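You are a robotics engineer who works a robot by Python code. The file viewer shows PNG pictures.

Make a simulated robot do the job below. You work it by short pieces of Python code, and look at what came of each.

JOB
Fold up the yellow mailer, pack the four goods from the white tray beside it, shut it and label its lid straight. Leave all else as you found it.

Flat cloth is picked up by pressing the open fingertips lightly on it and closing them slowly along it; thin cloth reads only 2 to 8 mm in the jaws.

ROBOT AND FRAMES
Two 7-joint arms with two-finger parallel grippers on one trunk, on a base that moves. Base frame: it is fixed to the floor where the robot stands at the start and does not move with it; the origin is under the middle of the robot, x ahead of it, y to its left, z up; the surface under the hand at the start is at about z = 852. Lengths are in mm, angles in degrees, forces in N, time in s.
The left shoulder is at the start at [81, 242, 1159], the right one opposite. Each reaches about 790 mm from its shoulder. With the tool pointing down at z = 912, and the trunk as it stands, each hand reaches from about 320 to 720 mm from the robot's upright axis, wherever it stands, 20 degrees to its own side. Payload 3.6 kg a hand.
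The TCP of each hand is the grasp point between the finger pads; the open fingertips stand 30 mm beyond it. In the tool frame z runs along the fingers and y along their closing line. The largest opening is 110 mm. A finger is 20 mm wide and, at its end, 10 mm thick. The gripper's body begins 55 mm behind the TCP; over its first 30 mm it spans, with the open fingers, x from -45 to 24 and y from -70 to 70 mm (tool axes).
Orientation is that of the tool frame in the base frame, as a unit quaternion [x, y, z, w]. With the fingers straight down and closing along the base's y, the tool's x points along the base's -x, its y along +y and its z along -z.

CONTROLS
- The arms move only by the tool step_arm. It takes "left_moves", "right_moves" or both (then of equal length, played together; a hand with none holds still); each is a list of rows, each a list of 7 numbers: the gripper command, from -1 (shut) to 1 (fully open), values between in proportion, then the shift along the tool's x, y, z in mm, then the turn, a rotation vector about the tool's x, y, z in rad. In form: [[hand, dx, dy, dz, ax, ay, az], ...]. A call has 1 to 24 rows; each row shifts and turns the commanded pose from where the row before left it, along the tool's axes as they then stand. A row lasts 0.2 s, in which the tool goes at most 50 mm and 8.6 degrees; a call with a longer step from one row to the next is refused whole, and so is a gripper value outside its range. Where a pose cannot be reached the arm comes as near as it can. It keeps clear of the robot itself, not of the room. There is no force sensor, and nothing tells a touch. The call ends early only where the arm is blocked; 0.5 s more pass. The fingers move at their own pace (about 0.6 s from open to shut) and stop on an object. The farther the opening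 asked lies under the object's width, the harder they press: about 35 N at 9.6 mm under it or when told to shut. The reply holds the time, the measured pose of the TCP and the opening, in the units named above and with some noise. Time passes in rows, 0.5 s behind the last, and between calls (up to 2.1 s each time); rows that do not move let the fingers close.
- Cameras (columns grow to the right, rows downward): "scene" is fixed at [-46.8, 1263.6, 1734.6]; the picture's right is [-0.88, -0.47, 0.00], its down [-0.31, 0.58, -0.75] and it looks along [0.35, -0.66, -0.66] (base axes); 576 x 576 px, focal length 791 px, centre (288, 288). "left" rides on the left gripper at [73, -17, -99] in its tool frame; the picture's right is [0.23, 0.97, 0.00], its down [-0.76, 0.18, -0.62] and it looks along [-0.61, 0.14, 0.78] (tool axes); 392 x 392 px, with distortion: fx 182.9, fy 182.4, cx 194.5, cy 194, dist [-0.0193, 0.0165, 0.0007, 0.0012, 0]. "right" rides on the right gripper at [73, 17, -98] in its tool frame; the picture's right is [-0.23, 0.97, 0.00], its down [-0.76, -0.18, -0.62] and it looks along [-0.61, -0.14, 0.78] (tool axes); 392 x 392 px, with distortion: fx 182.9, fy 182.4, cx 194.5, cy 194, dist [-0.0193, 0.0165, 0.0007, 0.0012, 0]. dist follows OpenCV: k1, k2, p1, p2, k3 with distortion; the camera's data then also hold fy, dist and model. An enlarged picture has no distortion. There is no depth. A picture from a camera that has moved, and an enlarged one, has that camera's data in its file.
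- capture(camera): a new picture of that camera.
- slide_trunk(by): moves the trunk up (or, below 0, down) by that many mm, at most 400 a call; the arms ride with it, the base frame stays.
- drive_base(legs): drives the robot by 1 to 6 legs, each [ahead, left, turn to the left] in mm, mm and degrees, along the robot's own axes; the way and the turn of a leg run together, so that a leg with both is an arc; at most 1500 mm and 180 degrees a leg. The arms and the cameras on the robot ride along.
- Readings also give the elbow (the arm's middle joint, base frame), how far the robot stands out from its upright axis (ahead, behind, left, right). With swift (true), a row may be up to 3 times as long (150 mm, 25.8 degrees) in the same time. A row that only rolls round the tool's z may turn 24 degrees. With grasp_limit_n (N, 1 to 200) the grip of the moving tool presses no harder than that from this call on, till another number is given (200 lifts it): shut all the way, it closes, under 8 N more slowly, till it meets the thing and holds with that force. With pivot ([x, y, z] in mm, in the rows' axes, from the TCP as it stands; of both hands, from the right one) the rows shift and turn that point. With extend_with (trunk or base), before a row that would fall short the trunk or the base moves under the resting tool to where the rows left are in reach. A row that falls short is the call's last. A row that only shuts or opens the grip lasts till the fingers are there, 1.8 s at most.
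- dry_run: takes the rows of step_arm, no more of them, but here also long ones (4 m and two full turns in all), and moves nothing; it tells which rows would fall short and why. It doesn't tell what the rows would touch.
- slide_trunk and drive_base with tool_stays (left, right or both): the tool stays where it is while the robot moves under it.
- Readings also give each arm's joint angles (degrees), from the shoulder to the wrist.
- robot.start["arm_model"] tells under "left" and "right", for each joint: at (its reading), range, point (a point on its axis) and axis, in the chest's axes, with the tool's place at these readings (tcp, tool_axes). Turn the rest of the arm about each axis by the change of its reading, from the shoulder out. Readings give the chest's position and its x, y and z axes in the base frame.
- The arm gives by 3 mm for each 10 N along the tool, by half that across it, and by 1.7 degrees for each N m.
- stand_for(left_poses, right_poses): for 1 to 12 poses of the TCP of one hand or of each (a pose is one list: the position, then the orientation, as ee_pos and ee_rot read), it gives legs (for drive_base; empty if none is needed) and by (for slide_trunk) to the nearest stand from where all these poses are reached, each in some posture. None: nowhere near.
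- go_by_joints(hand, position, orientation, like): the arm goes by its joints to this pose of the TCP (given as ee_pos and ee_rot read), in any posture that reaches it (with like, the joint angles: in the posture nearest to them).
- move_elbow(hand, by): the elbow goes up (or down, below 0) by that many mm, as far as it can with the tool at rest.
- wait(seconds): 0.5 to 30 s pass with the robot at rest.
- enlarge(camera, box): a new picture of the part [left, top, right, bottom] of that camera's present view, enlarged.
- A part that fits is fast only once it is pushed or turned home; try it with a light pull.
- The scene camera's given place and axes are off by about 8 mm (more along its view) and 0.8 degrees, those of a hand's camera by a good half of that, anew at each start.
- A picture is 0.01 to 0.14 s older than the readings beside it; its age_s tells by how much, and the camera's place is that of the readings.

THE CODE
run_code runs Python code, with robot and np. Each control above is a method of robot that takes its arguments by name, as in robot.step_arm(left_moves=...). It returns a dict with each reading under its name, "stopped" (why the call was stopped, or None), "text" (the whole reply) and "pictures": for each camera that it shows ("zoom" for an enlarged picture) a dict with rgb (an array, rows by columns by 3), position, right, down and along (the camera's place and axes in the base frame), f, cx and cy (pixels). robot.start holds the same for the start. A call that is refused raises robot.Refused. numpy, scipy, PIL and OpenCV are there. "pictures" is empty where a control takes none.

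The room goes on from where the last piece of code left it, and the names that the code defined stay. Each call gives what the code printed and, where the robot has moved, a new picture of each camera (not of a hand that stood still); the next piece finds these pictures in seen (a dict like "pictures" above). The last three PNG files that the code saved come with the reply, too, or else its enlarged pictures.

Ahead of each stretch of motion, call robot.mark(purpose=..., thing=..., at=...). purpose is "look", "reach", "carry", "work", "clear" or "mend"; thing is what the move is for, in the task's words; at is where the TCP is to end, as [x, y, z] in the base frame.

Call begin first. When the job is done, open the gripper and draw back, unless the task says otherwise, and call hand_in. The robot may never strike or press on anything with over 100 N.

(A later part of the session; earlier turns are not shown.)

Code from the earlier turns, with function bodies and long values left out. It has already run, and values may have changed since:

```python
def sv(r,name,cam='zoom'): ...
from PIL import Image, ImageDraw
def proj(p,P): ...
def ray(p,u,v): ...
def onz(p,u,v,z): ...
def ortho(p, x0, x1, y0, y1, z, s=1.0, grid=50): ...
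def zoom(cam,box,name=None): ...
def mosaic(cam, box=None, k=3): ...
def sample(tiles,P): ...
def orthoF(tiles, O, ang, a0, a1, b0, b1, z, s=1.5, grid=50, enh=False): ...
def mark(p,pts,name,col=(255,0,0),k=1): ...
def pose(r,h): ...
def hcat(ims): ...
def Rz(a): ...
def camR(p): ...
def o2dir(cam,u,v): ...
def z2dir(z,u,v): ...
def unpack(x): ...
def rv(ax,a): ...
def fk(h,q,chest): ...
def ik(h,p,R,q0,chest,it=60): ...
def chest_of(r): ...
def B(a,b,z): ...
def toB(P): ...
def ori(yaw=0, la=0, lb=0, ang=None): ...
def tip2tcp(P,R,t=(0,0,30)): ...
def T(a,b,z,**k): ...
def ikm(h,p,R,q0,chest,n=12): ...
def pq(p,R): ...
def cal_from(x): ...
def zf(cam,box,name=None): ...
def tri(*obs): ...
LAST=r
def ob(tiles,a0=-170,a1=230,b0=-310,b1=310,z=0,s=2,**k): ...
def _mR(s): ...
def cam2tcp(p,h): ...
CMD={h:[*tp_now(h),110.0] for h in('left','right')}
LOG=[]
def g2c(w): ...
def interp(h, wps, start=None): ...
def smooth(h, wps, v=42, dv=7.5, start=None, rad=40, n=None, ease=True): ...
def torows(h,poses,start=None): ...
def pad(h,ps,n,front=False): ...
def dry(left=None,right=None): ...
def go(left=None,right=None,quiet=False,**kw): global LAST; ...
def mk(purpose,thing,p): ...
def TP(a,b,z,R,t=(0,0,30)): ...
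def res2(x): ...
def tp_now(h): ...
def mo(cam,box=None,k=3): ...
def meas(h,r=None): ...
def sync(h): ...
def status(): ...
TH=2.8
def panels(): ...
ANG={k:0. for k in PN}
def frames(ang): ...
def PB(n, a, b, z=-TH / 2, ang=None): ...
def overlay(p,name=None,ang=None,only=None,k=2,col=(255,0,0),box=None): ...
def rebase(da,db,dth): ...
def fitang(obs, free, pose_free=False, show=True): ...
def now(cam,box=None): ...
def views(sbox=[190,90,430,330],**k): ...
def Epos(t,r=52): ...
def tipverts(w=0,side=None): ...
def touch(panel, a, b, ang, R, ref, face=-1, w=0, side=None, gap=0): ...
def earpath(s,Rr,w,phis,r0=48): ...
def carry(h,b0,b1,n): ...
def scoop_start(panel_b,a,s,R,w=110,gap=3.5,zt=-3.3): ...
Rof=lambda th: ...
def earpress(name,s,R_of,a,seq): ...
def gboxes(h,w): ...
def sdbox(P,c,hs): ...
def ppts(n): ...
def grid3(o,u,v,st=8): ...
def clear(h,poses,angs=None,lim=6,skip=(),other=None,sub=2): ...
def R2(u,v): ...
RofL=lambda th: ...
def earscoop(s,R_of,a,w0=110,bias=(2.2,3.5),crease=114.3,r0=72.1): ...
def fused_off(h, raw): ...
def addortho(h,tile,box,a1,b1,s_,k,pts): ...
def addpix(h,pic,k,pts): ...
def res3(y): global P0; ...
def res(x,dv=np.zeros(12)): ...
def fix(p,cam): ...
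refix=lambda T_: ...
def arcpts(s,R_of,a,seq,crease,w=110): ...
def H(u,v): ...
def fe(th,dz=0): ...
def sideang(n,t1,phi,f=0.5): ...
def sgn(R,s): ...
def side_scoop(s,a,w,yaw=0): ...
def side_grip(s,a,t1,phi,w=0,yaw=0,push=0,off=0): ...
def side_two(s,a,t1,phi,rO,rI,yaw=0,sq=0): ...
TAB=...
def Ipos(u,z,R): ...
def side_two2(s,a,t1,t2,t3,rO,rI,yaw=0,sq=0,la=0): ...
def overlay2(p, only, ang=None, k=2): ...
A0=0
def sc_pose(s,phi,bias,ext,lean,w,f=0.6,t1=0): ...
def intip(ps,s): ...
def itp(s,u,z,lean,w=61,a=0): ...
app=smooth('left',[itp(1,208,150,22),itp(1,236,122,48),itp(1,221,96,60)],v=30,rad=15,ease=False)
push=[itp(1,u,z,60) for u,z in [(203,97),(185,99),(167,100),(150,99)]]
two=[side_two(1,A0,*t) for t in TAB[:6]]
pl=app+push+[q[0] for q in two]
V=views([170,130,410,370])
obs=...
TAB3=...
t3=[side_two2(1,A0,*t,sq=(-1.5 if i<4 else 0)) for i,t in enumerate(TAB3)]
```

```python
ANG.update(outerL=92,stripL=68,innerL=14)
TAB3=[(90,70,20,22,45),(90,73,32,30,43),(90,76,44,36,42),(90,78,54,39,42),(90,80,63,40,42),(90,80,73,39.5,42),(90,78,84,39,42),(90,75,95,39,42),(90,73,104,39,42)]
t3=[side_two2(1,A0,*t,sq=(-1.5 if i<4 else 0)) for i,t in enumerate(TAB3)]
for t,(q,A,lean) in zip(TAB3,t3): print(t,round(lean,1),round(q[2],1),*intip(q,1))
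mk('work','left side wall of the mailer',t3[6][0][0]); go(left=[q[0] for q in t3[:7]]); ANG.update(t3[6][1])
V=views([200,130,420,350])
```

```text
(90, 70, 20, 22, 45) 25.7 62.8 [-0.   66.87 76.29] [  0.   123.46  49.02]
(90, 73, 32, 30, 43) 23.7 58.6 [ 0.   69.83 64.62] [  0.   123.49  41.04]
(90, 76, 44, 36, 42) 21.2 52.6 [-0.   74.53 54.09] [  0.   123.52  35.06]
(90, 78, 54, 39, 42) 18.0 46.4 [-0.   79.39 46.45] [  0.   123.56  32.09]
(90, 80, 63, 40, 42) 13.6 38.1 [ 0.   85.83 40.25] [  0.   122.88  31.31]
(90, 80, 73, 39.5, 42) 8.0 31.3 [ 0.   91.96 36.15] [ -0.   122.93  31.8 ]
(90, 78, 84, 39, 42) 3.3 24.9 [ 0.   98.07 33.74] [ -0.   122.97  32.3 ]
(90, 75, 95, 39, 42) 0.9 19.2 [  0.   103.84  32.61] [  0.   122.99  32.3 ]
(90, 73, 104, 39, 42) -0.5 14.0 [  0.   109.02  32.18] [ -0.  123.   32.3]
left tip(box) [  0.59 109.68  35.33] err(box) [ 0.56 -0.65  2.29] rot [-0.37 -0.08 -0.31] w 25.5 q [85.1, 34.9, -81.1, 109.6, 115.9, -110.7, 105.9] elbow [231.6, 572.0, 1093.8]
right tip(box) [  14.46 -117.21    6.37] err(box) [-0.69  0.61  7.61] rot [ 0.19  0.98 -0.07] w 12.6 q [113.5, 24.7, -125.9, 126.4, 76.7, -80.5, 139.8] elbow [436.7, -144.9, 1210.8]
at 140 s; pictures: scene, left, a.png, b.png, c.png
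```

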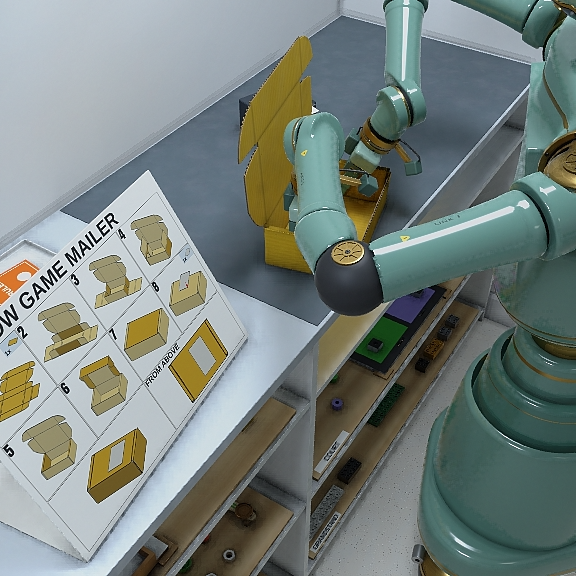

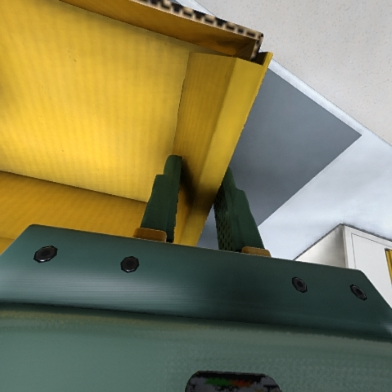

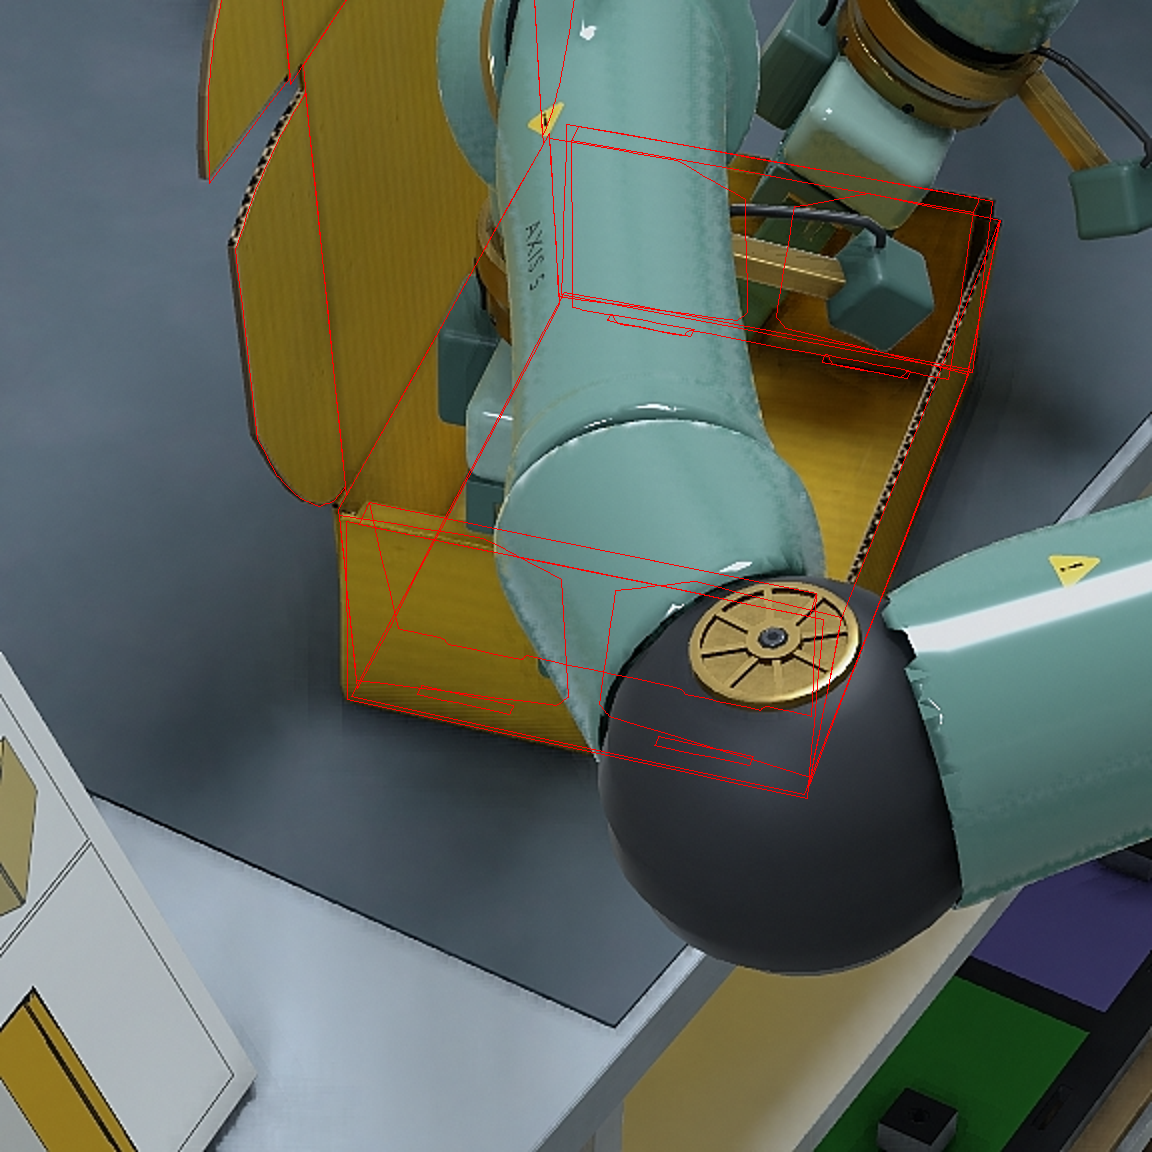

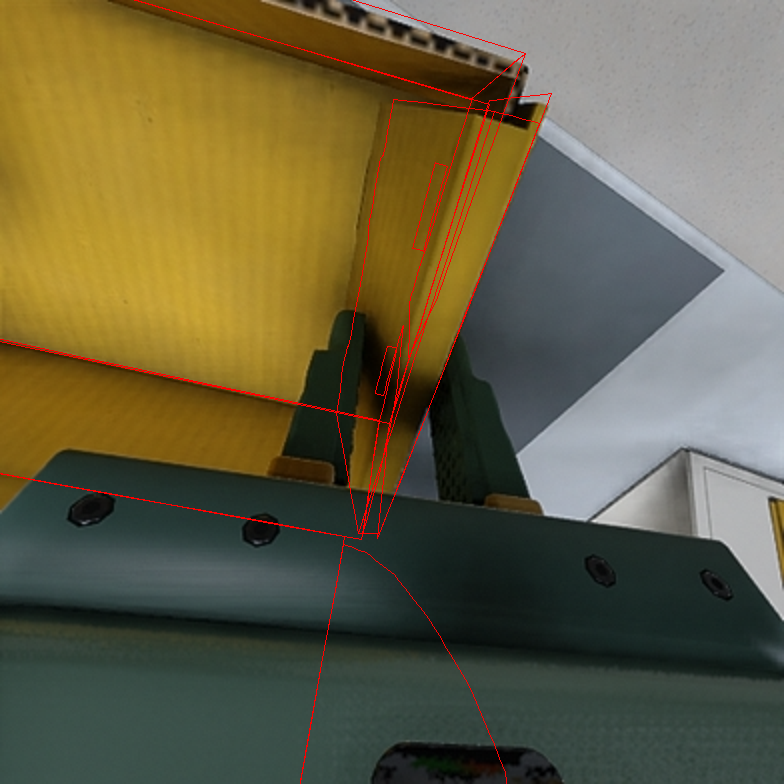

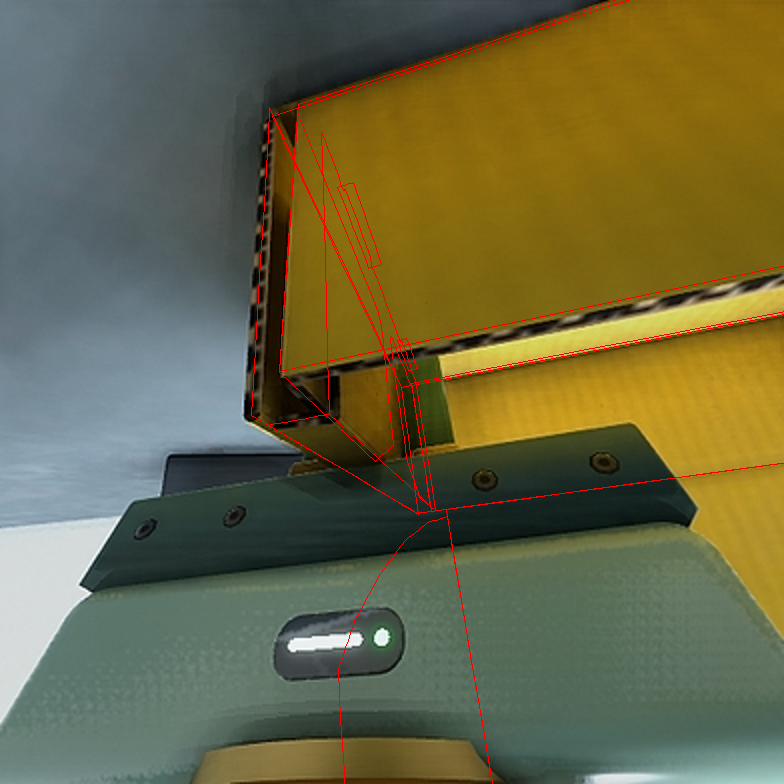

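```python
R=ori()
pl=[(TP(0,113.3,34.5,ori(lb=1)),ori(lb=1),19),(TP(0,116.2,35.5,R),R,13),(TP(0,116.3,35.5,R),R,13)]
mk('work','left side wall of the mailer',pl[-1][0]); go(left=pl); ANG.update(outerL=90,stripL=76,innerL=103)
V=views([200,130,420,350])
```

```text
left tip(box) [  0.2  112.3   36.52] err(box) [ 0.15 -3.28  1.01] rot [-1.37 -0.1  -0.44] w 22.3 q [86.8, 34.1, -82.8, 109.3, 116.9, -112.4, 107.7] elbow [235.1, 568.5, 1098.2]
right tip(box) [  14.48 -116.64    5.91] err(box) [-0.66  1.15  7.15] rot [0.2  1.   0.06] w 12.7 q [113.5, 24.7, -125.9, 126.4, 76.6, -80.4, 139.6] elbow [436.7, -144.9, 1210.8]
at 140 s; pictures: scene, left, a.png, b.png, c.png
```

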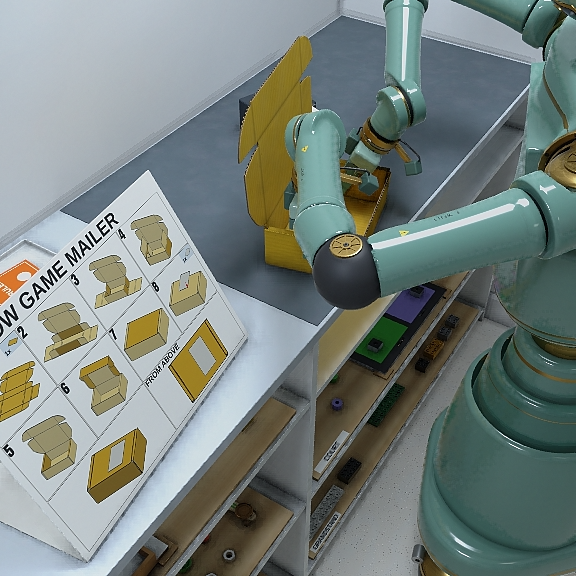

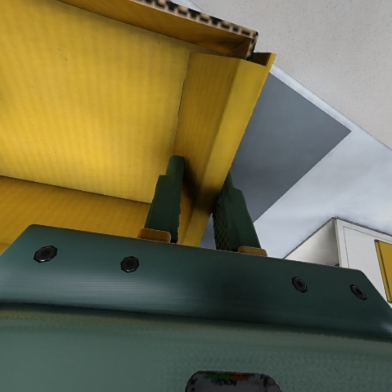

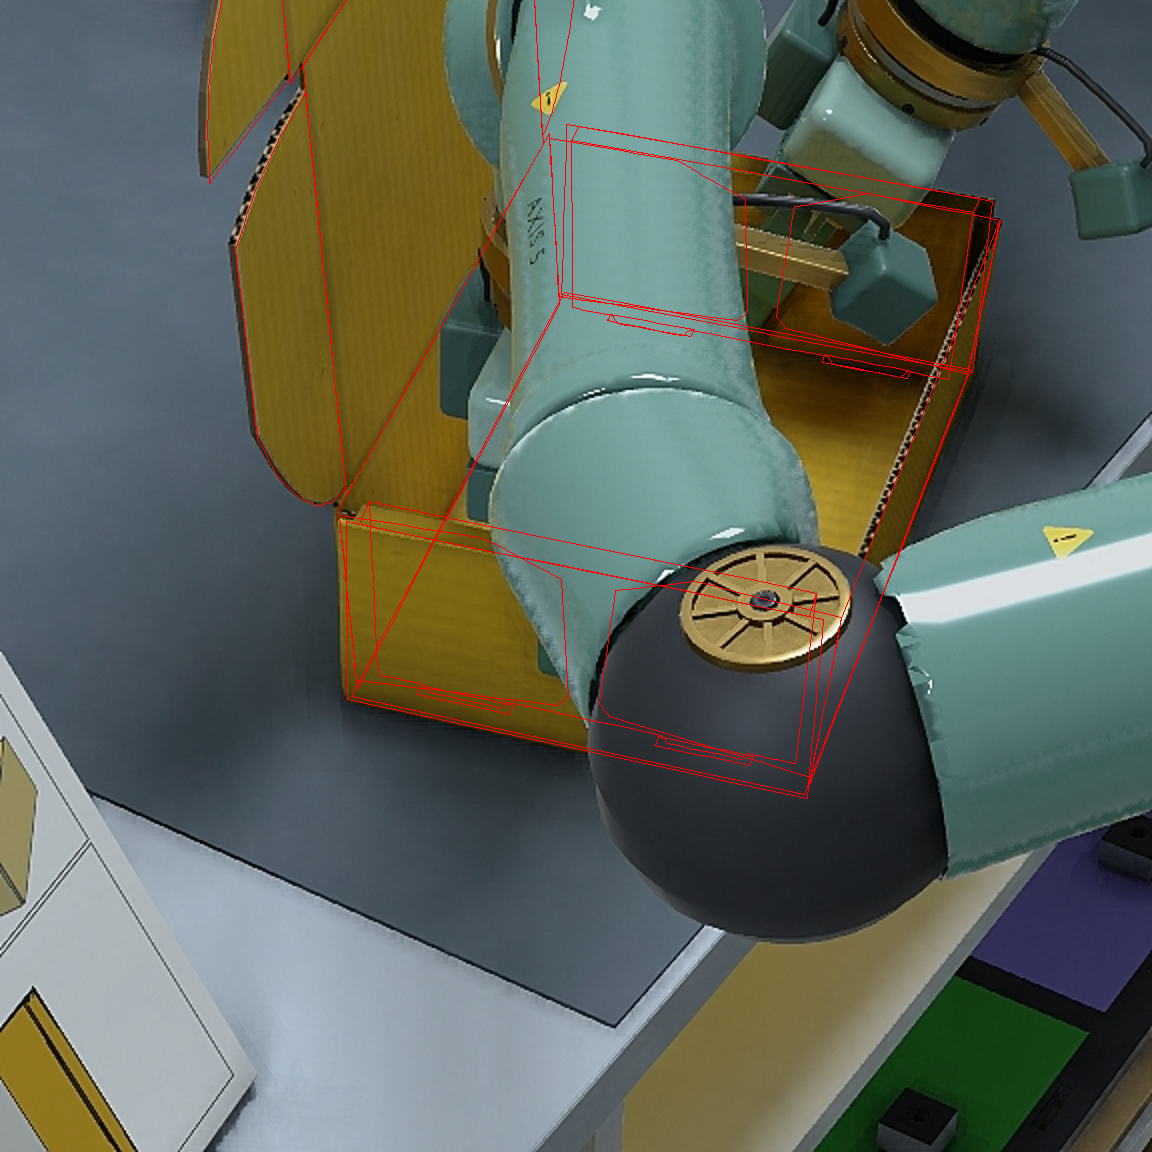

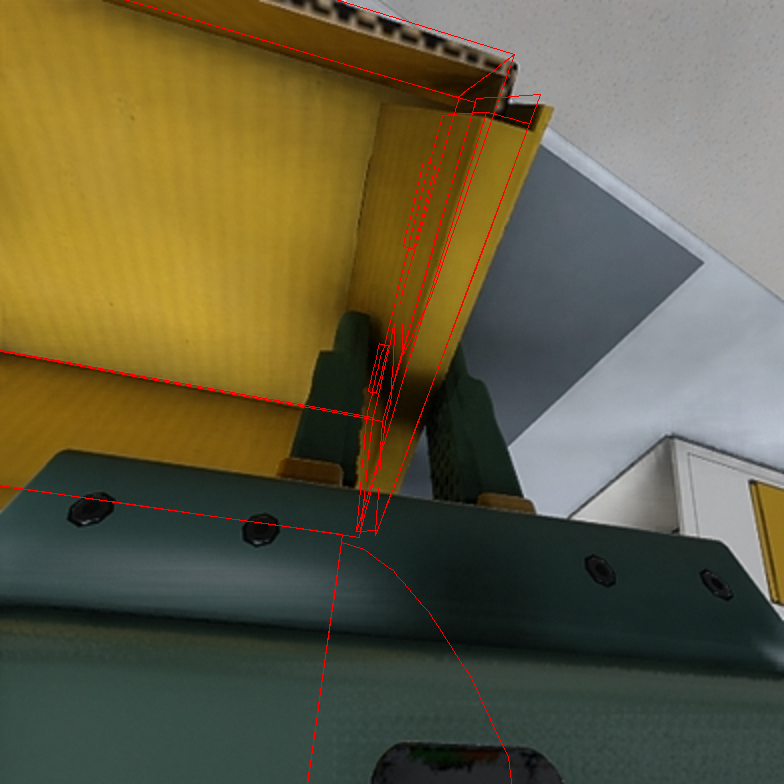

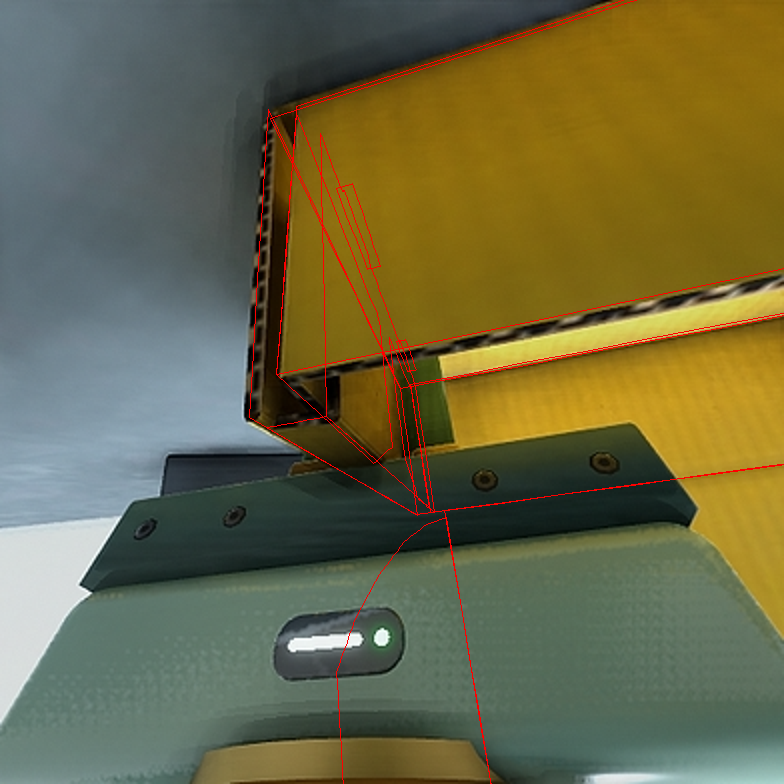

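```python
z1=now('left',[150,10,300,160]); z2=now('left',[150,100,280,230]); z3=now('scene',[250,205,310,265])
ANG.update(outerL=89,stripL=82,innerL=80,front=87.5)
Image.fromarray(z1['rgb']).resize((900,900),Image.BICUBIC).save('a.png'); overlay(z1,'b.png',k=2); Image.fromarray(z3['rgb']).resize((900,900),Image.BICUBIC).save('c.png')
```

```text
at 140 s; pictures: a.png, b.png, c.png
```

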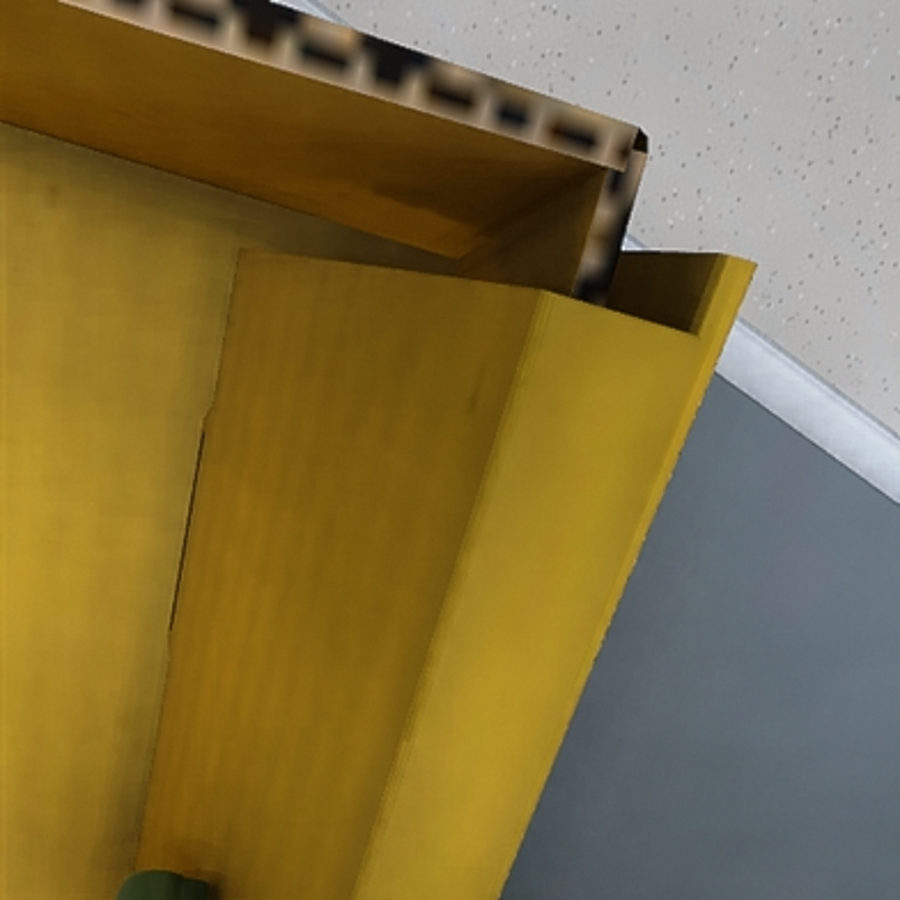

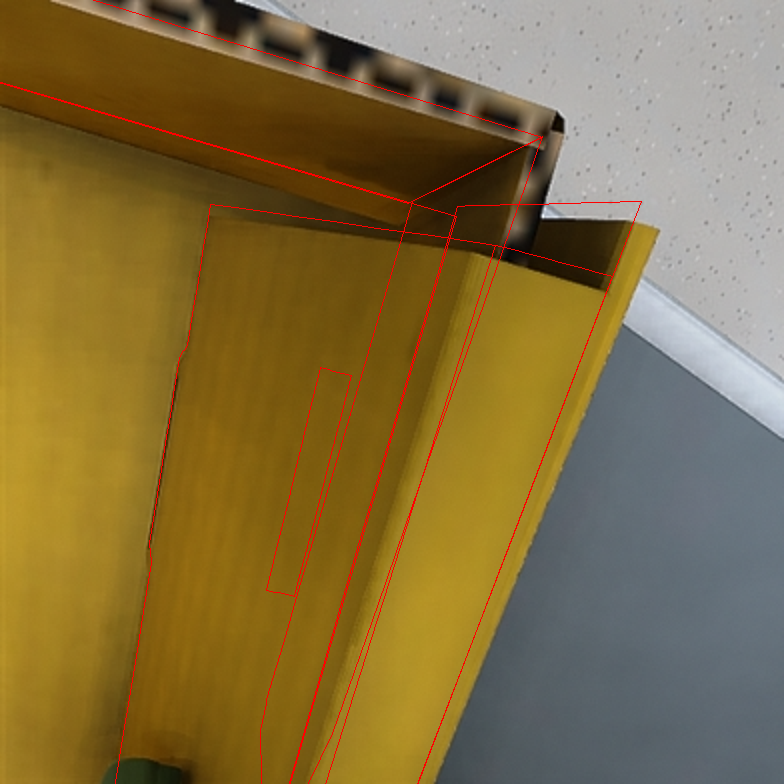

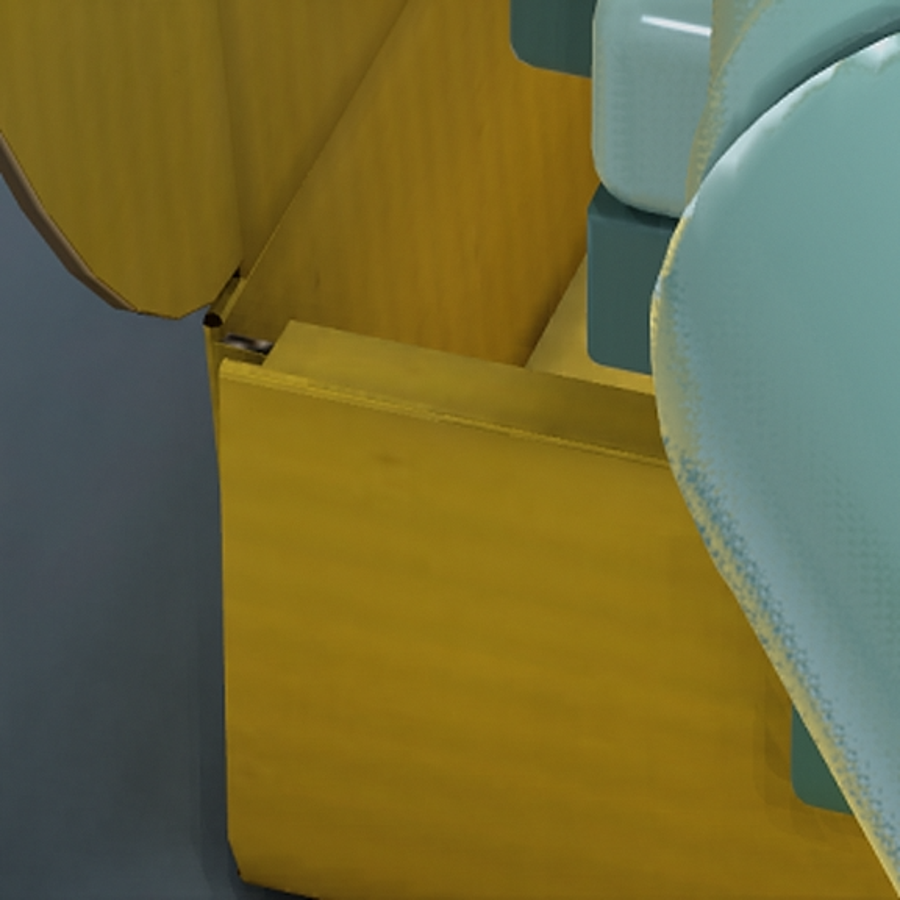

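```python
def sp(a,b,z,la,w,lb=0):
    R=ori(la=la,lb=lb); return (TP(a,b,z,R),R,w)
dn=[sp(3,110.5,35,-6,28),sp(8,108.3,28,-13.5,32),sp(12,106.6,20,-21,35),sp(15,106.5,13.5,-28,35)]
cl=[sp(15,108.8,13,-28,29,lb=-1),sp(15,112,13.5,-28,22,lb=0),sp(15,115,14,-28,16,lb=1),sp(15,116.3,14,-28,12,lb=1),sp(15,116.3,14,-28,12,lb=0)]
clear('left',dn+cl,dict(outerL=90,stripL=76,innerL=103),other=[CMD['right']],skip=('innerL','outerL','fearL','bearL'),lim=10)
if dry(dn+cl,None):
    mk('mend','left side wall of the mailer',cl[-1][0]); go(left=dn+cl); ANG.update(outerL=90,stripL=78,innerL=101)
    V=views([200,130,420,350])
```

```text
left close: {('stripL', 'shank+'): (-2.2, 5), ('stripL', 'clamp+'): (-3.9, 5), ('stripL', 'body'): (1.6, 4), ('base', 'tip+'): (8.6, 5), ('base', 'tip-'): (8.2, 4), ('stripL', 'clamp-'): (-2.4, 7), ('stripL', 'shank-'): (-0.4, 7)}
dry 9 every row is in reach
left tip(box) [ 16.12 117.03  14.85] err(box) [1.04 0.85 0.81] rot [-0.14 -0.18 -0.23] w 12.9 q [77.1, 38.6, -85.2, 126.6, 77.1, -108.7, 117.9] elbow [207.9, 583.6, 1057.7]
right tip(box) [  14.13 -116.61    6.49] err(box) [-1.    1.31  7.74] rot [-0.01  1.01 -0.11] w 12.6 q [113.4, 24.7, -125.9, 126.4, 76.6, -80.5, 139.7] elbow [435.2, -145.6, 1209.8]
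at 143 s; pictures: scene, left, a.png, b.png, c.png
```

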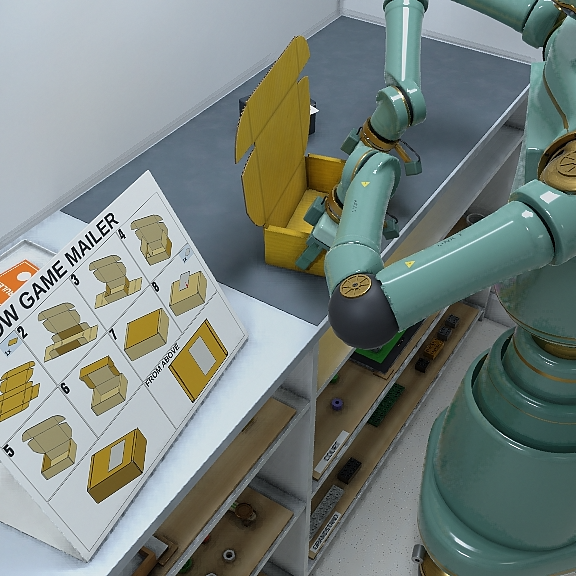

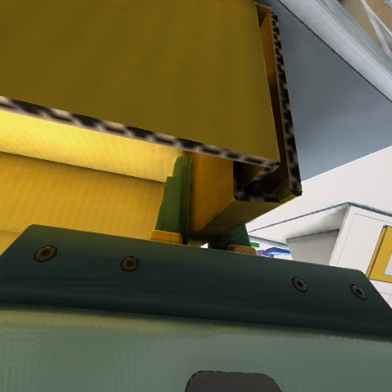

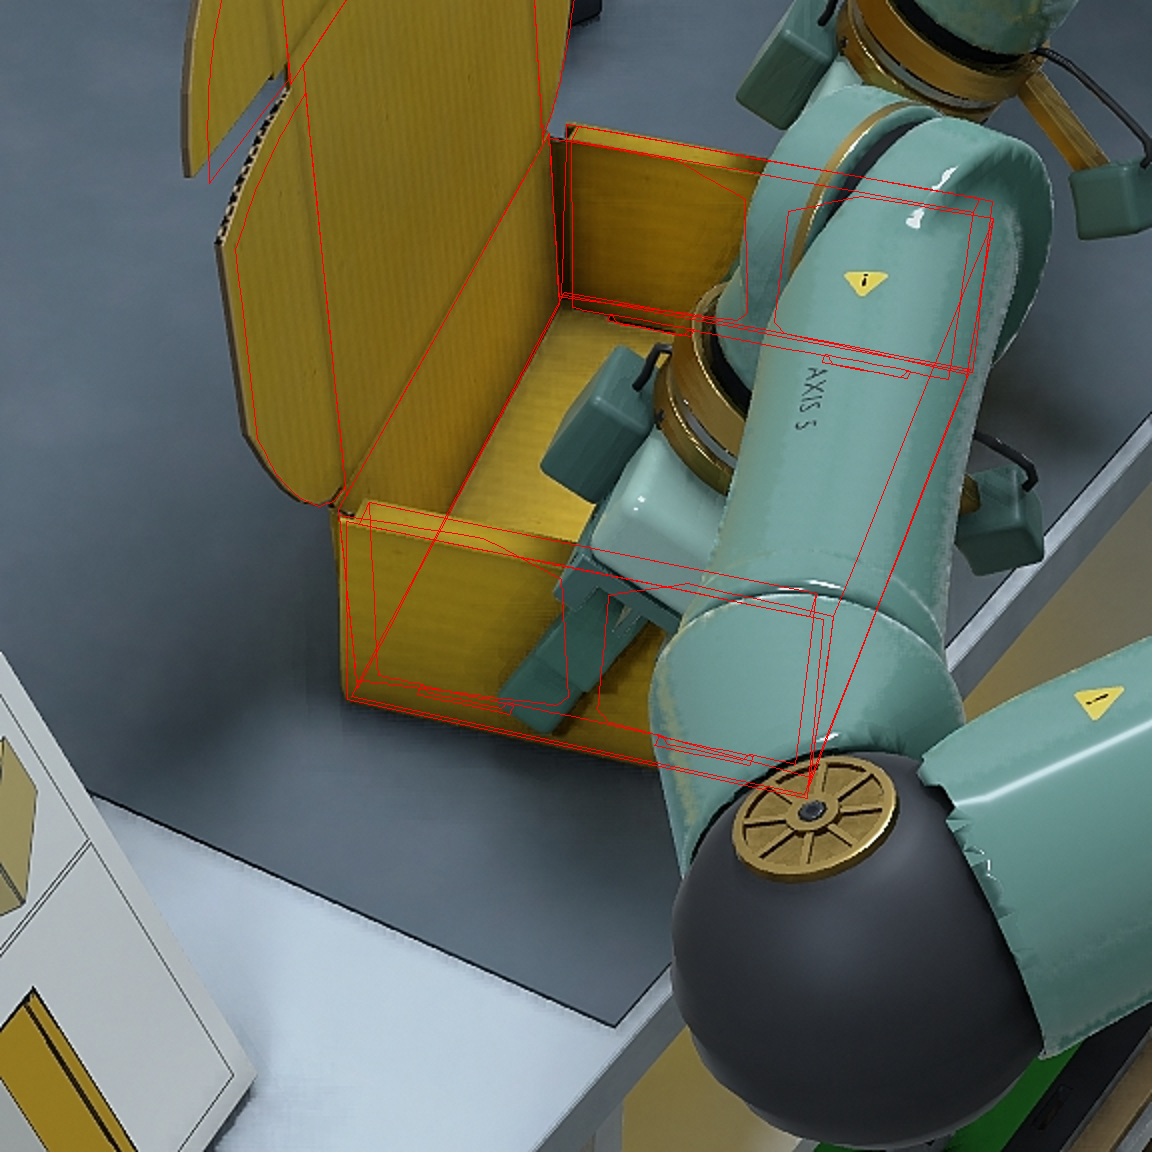

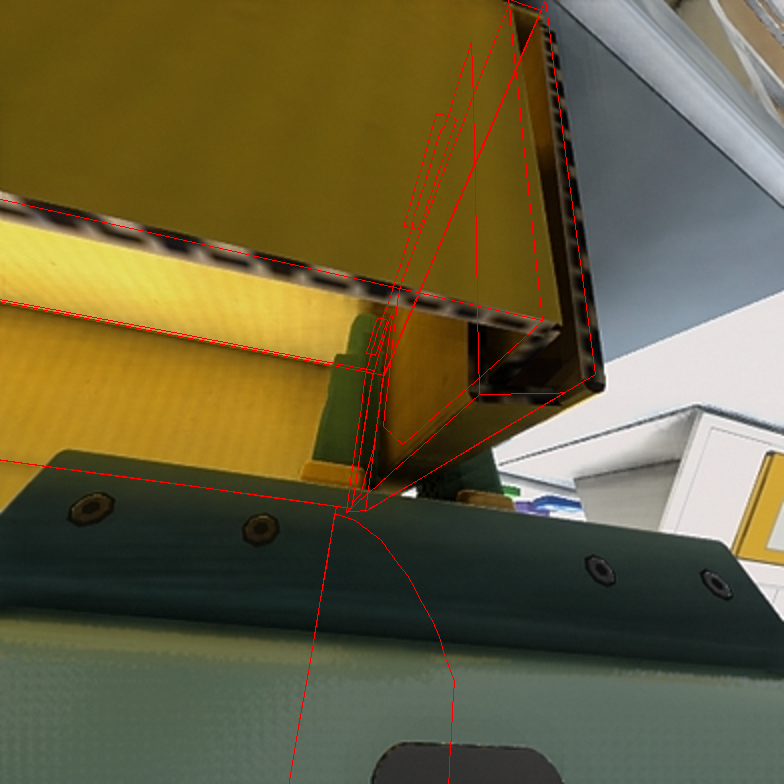

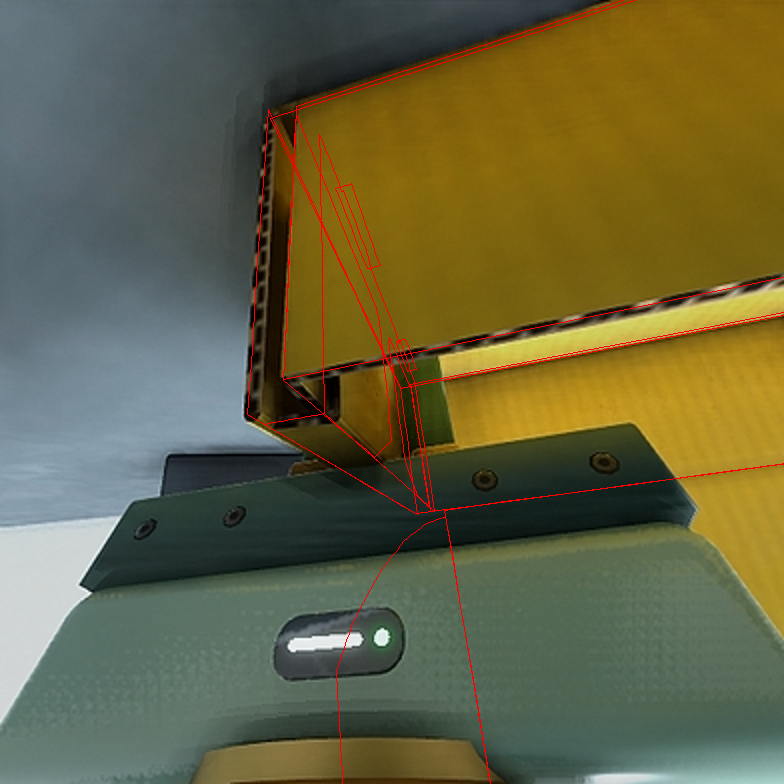

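```python
pr=[sp(16,116.8,8,-28,12),sp(17,116.8,3,-28,12),sp(17,116.8,0,-28,8.8),sp(17,116.8,-3,-28,8.8),sp(17,116.8,-6,-28,8.8),sp(17,116.8,-6,-28,8.8)]
mk('work','left side wall of the mailer',pr[-1][0]); r=go(left=pr); print(r['text'][-600:]); ANG.update(outerL=90,stripL=90,innerL=90)
V=views([200,130,420,350])
```

```text
left tip(box) [ 16.24 116.78   7.8 ] err(box) [-0.6   0.14 13.88] rot [-0.16  0.35 -0.35] w 12.5 q [76.0, 38.5, -85.2, 125.4, 75.8, -107.2, 116.2] elbow [204.8, 583.6, 1055.7]
right tip(box) [  14.29 -116.83    6.63] err(box) [-0.84  1.05  7.87] rot [ 0.09  1.01 -0.09] w 12.7 q [113.2, 24.8, -125.9, 126.0, 76.5, -80.2, 139.3] elbow [434.8, -148.0, 1212.8]
-85.2, 125.4, 75.8, -107.2, 116.2]
left_elbow: [204.8, 583.6, 1055.7]
right_ee_pos: [448.2, 103.7, 888.4]
right_ee_rot: [-0.087, 0.968, 0.021, 0.233]
right_grip_width: 12.7
right_joint angles: [113.2, 24.8, -125.9, 126.0, 76.5, -80.2, 139.3]
right_elbow: [434.8, -148.0, 1212.8]
left joints allow a turn about the tool's z of: [310.0, -60.0]
trunk travel left (down, up): [-275.0, 488.0]
robot x, y, heading: [-7.2, 105.8, 13.8]
stands out: [480.0, 303.0, 476.0, 423.0]
chest position: [50.0, 117.5, 1163.0]
chest axes: [[0.9561, 0.2401, -0.1678], [-0.2435, 0.9699, 0.0002], [0.1628, 0.0407, 0.9858]]
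at 144 s; pictures: scene, left, a.png, b.png, c.png
```

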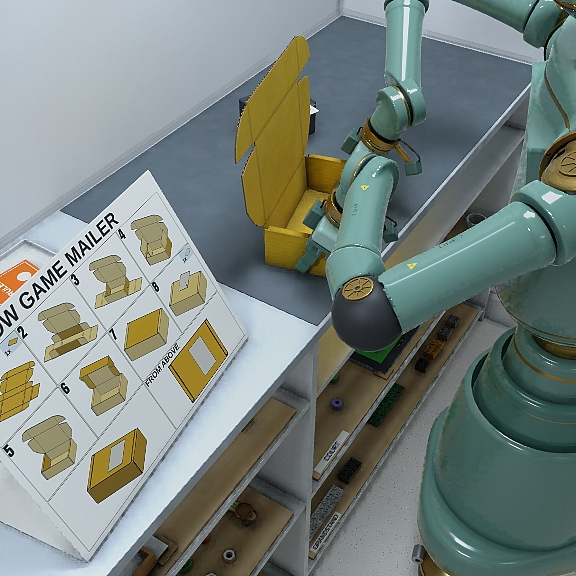

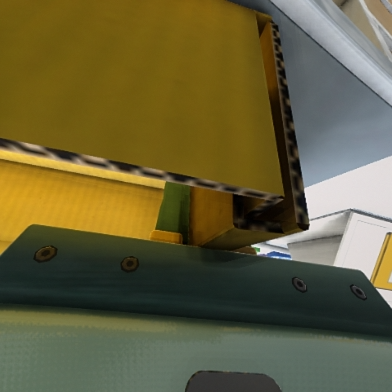

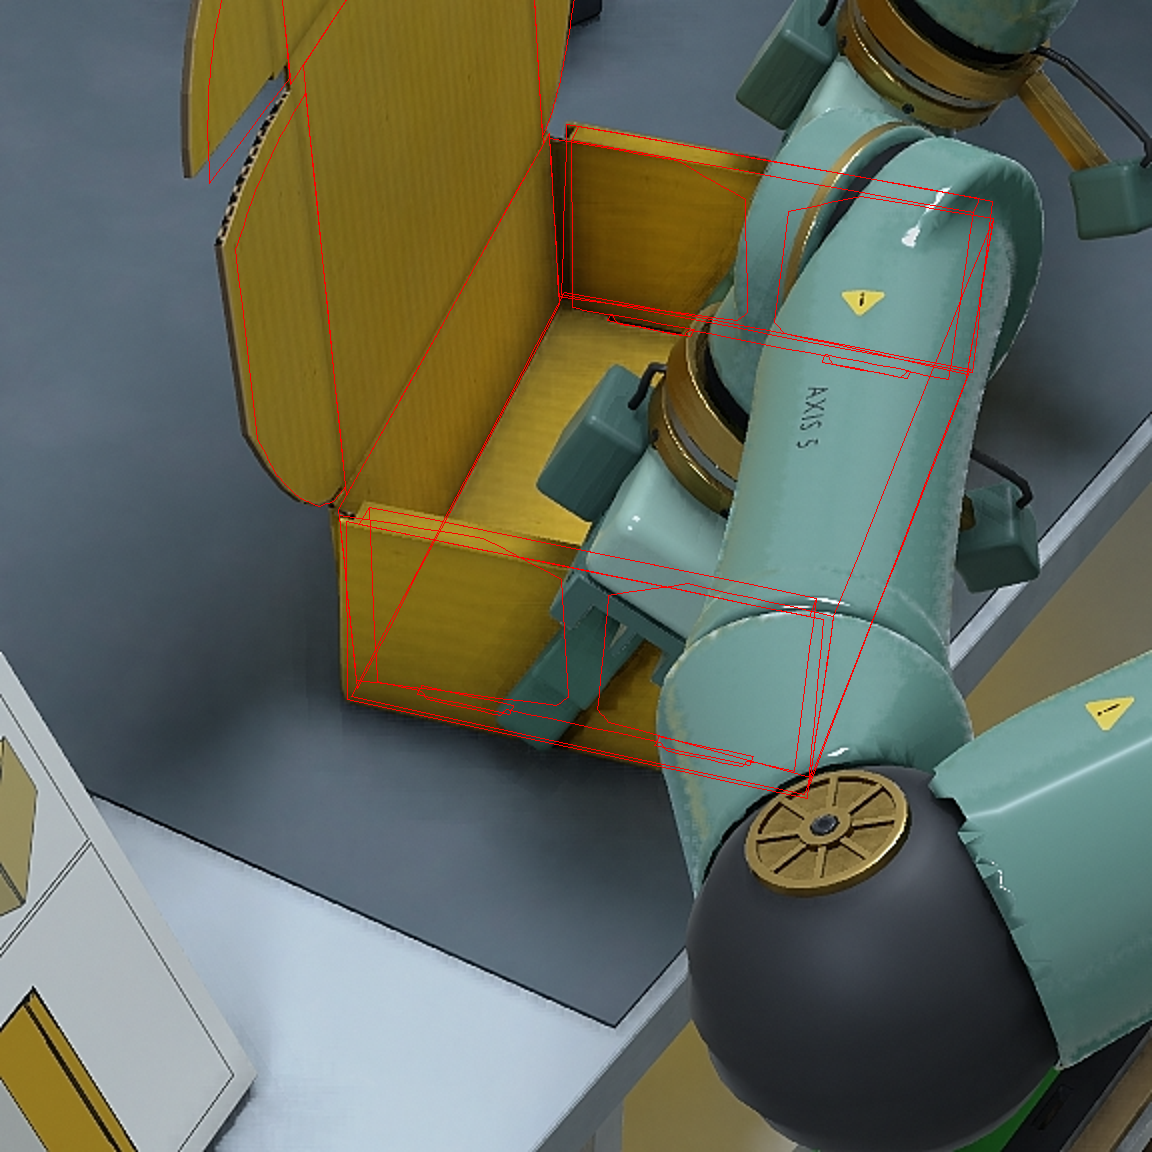

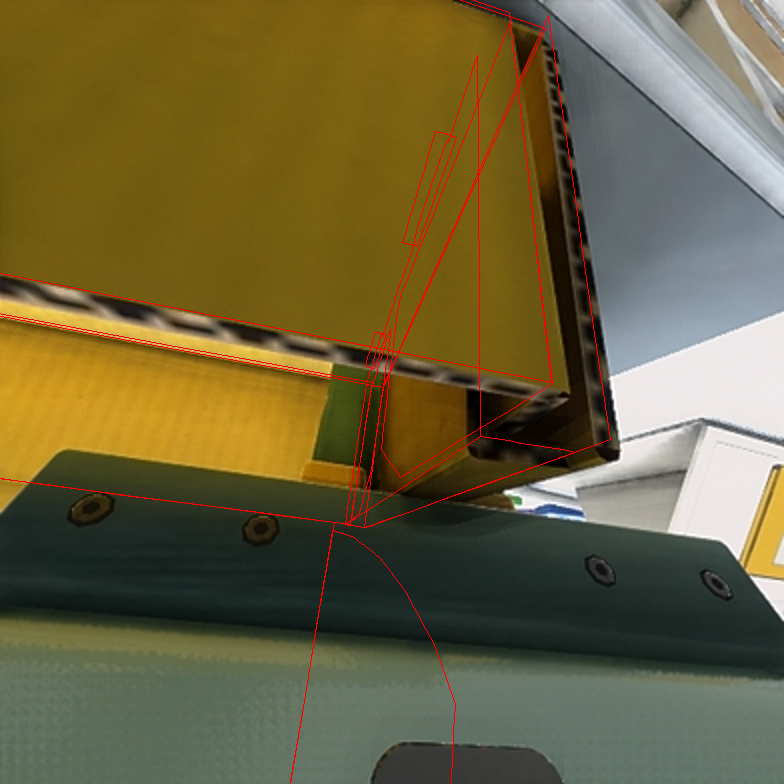

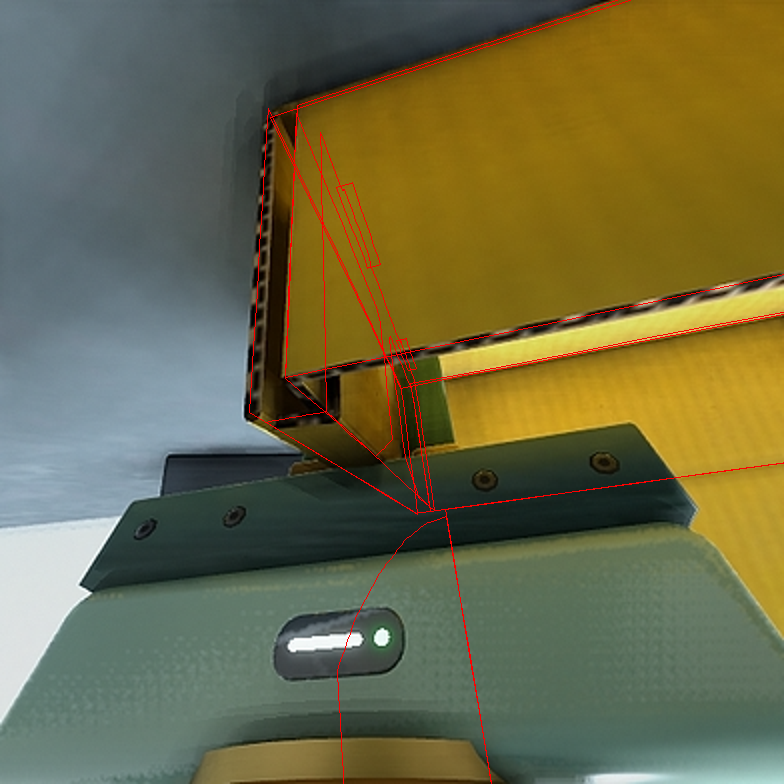

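```python
print(r['text'][:700])
zl=now('left',[215,170,325,260]); zr=now('right',[100,160,200,240])
overlay(zl,'a.png',k=2); overlay(zr,'b.png',k=2)
for cam,z in (('l',zl),('r',zr)): print(z['rgb'].shape, toB(z['position']))
for i,(r_,tp) in enumerate(LOG[-24:]): print(i, r_['text'][:160].replace('\n',' | '))
```

```text
clock: 143.8
left_ee_pos: [405.0, 332.7, 890.0]
left_ee_rot: [-0.09, 0.967, 0.021, 0.238]
left_grip_width: 12.5
left_joint angles: [76.0, 38.5, -85.2, 125.4, 75.8, -107.2, 116.2]
left_elbow: [204.8, 583.6, 1055.7]
right_ee_pos: [448.2, 103.7, 888.4]
right_ee_rot: [-0.087, 0.968, 0.021, 0.233]
right_grip_width: 12.7
right_joint angles: [113.2, 24.8, -125.9, 126.0, 76.5, -80.2, 139.3]
right_elbow: [434.8, -148.0, 1212.8]
left joints allow a turn about the tool's z of: [310.0, -60.0]
trunk travel left (down, up): [-275.0, 488.0]
robot x, y, heading: [-7.2, 105.8, 13.8]
stands out: [480.0, 303.0, 476.0, 423.0]
chest position: [50.0, 117.5, 1163.0]
chest axes: [[0.9561, 0.2401, -0.1678], [-0.2435
(392, 392, 3) [-102.39   99.11   82.53]
(392, 392, 3) [-119.05  -94.52   92.31]
0 clock: 92.0 | left_ee_pos: [412.6, 330.1, 911.3] | left_ee_rot: [-0.095, 0.958, 0.028, 0.268] | left_grip_width: 2.1 | left_joint angles: [68.2, 36.1, -74.1, 127.1, 76.
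1 clock: 94.0 | left_ee_pos: [412.3, 329.5, 910.3] | left_ee_rot: [-0.089, 0.959, 0.023, 0.268] | left_grip_width: 2.1 | left_joint angles: [68.0, 36.1, -74.0, 127.2, 76.
2 clock: 96.4 | left_ee_pos: [413.7, 328.5, 911.0] | left_ee_rot: [-0.093, 0.959, 0.016, 0.267] | left_grip_width: 2.1 | left_joint angles: [67.6, 36.7, -73.4, 127.0, 75.
3 clock: 98.8 | left_ee_pos: [413.8, 329.2, 909.6] | left_ee_rot: [-0.088, 0.96, 0.023, 0.266] | left_grip_width: 2.1 | left_joint angles: [67.8, 36.2, -73.9, 126.8, 75.8
4 clock: 102.7 | left_ee_pos: [414.0, 329.5, 909.9] | left_ee_rot: [-0.089, 0.96, 0.024, 0.263] | left_grip_width: 2.1 | left_joint angles: [68.1, 36.1, -73.8, 126.7, 76.
5 clock: 105.0 | left_ee_pos: [413.4, 331.0, 911.3] | left_ee_rot: [-0.087, 0.96, 0.023, 0.265] | left_grip_width: 2.1 | left_joint angles: [68.2, 36.1, -73.7, 126.4, 76.
6 clock: 105.8 | left_ee_pos: [413.5, 330.5, 911.3] | left_ee_rot: [-0.089, 0.96, 0.024, 0.266] | left_grip_width: 2.1 | left_joint angles: [68.3, 36.2, -73.7, 126.9, 76.
7 clock: 110.3 | left_ee_pos: [406.8, 332.0, 966.8] | left_ee_rot: [0.647, 0.761, 0.027, 0.024] | left_grip_width: 36.0 | left_joint angles: [78.4, 30.7, -64.3, 112.2, 12
8 clock: 112.3 | left_ee_pos: [409.4, 331.1, 941.4] | left_ee_rot: [0.647, 0.762, 0.015, 0.011] | left_grip_width: 5.1 | left_joint angles: [73.9, 29.4, -63.3, 109.8, 123
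9 clock: 115.0 | left_ee_pos: [408.7, 329.8, 953.8] | left_ee_rot: [0.648, 0.762, 0.004, 0.007] | left_grip_width: 63.2 | left_joint angles: [76.1, 29.3, -63.5, 109.0, 12
10 clock: 116.3 | left_ee_pos: [408.7, 329.9, 953.8] | left_ee_rot: [0.648, 0.762, 0.004, 0.007] | left_grip_width: 63.2 | left_joint angles: [76.1, 29.3, -63.5, 109.0, 12
11 clock: 118.4 | left_ee_pos: [408.6, 330.2, 953.7] | left_ee_rot: [0.648, 0.762, 0.004, 0.007] | left_grip_width: 63.2 | left_joint angles: [75.6, 29.2, -63.3, 108.8, 12
12 clock: 119.9 | left_ee_pos: [408.6, 330.2, 953.7] | left_ee_rot: [0.648, 0.762, 0.004, 0.006] | left_grip_width: 63.7 | left_joint angles: [75.5, 29.2, -63.2, 108.7, 12
13 clock: 120.6 | left_ee_pos: [408.5, 330.2, 953.7] | left_ee_rot: [0.647, 0.762, 0.005, 0.006] | left_grip_width: 63.4 | left_joint angles: [75.5, 29.2, -63.2, 108.6, 12
14 clock: 124.8 | left_ee_pos: [381.1, 457.0, 891.7] | left_ee_rot: [-0.09, 0.995, -0.037, 0.002] | left_grip_width: 76.4 | left_joint angles: [71.5, 53.3, -68.1, 110.1, 1
15 clock: 126.9 | left_ee_pos: [383.3, 440.8, 932.4] | left_ee_rot: [-0.097, 0.993, -0.062, 0.006] | left_grip_width: 77.5 | left_joint angles: [76.7, 52.9, -68.0, 111.9, 
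16 clock: 128.8 | left_ee_pos: [382.3, 443.2, 937.7] | left_ee_rot: [-0.091, 0.974, -0.205, 0.021] | left_grip_width: 1.8 | left_joint angles: [67.0, 58.4, -56.9, 109.8, 1
17 clock: 131.2 | left_ee_pos: [408.4, 307.6, 1002.2] | left_ee_rot: [-0.093, 0.977, 0.191, -0.023] | left_grip_width: 1.9 | left_joint angles: [108.5, 16.9, -97.0, 100.0,
18 clock: 133.6 | left_ee_pos: [387.8, 409.4, 1034.6] | left_ee_rot: [-0.095, 0.995, -0.044, 0.007] | left_grip_width: 60.9 | left_joint angles: [95.5, 47.9, -72.1, 111.9,
19 clock: 137.8 | left_ee_pos: [404.9, 326.9, 952.4] | left_ee_rot: [-0.092, 0.977, -0.191, 0.019] | left_grip_width: 60.9 | left_joint angles: [79.4, 42.9, -69.6, 112.3, 
20 clock: 139.7 | left_ee_pos: [404.7, 326.5, 920.7] | left_ee_rot: [-0.093, 0.995, -0.032, 0.003] | left_grip_width: 25.5 | left_joint angles: [85.1, 34.9, -81.1, 109.6, 
21 clock: 140.4 | left_ee_pos: [404.1, 328.2, 921.5] | left_ee_rot: [-0.092, 0.996, -0.012, 0.002] | left_grip_width: 22.3 | left_joint angles: [86.8, 34.1, -82.8, 109.3, 
22 clock: 142.5 | left_ee_pos: [404.8, 333.2, 896.5] | left_ee_rot: [-0.091, 0.965, 0.022, 0.243] | left_grip_width: 12.9 | left_joint angles: [77.1, 38.6, -85.2, 126.6, 7
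23 clock: 143.8 | left_ee_pos: [405.0, 332.7, 890.0] | left_ee_rot: [-0.09, 0.967, 0.021, 0.238] | left_grip_width: 12.5 | left_joint angles: [76.0, 38.5, -85.2, 125.4, 75
at 144 s; pictures: a.png, b.png
```

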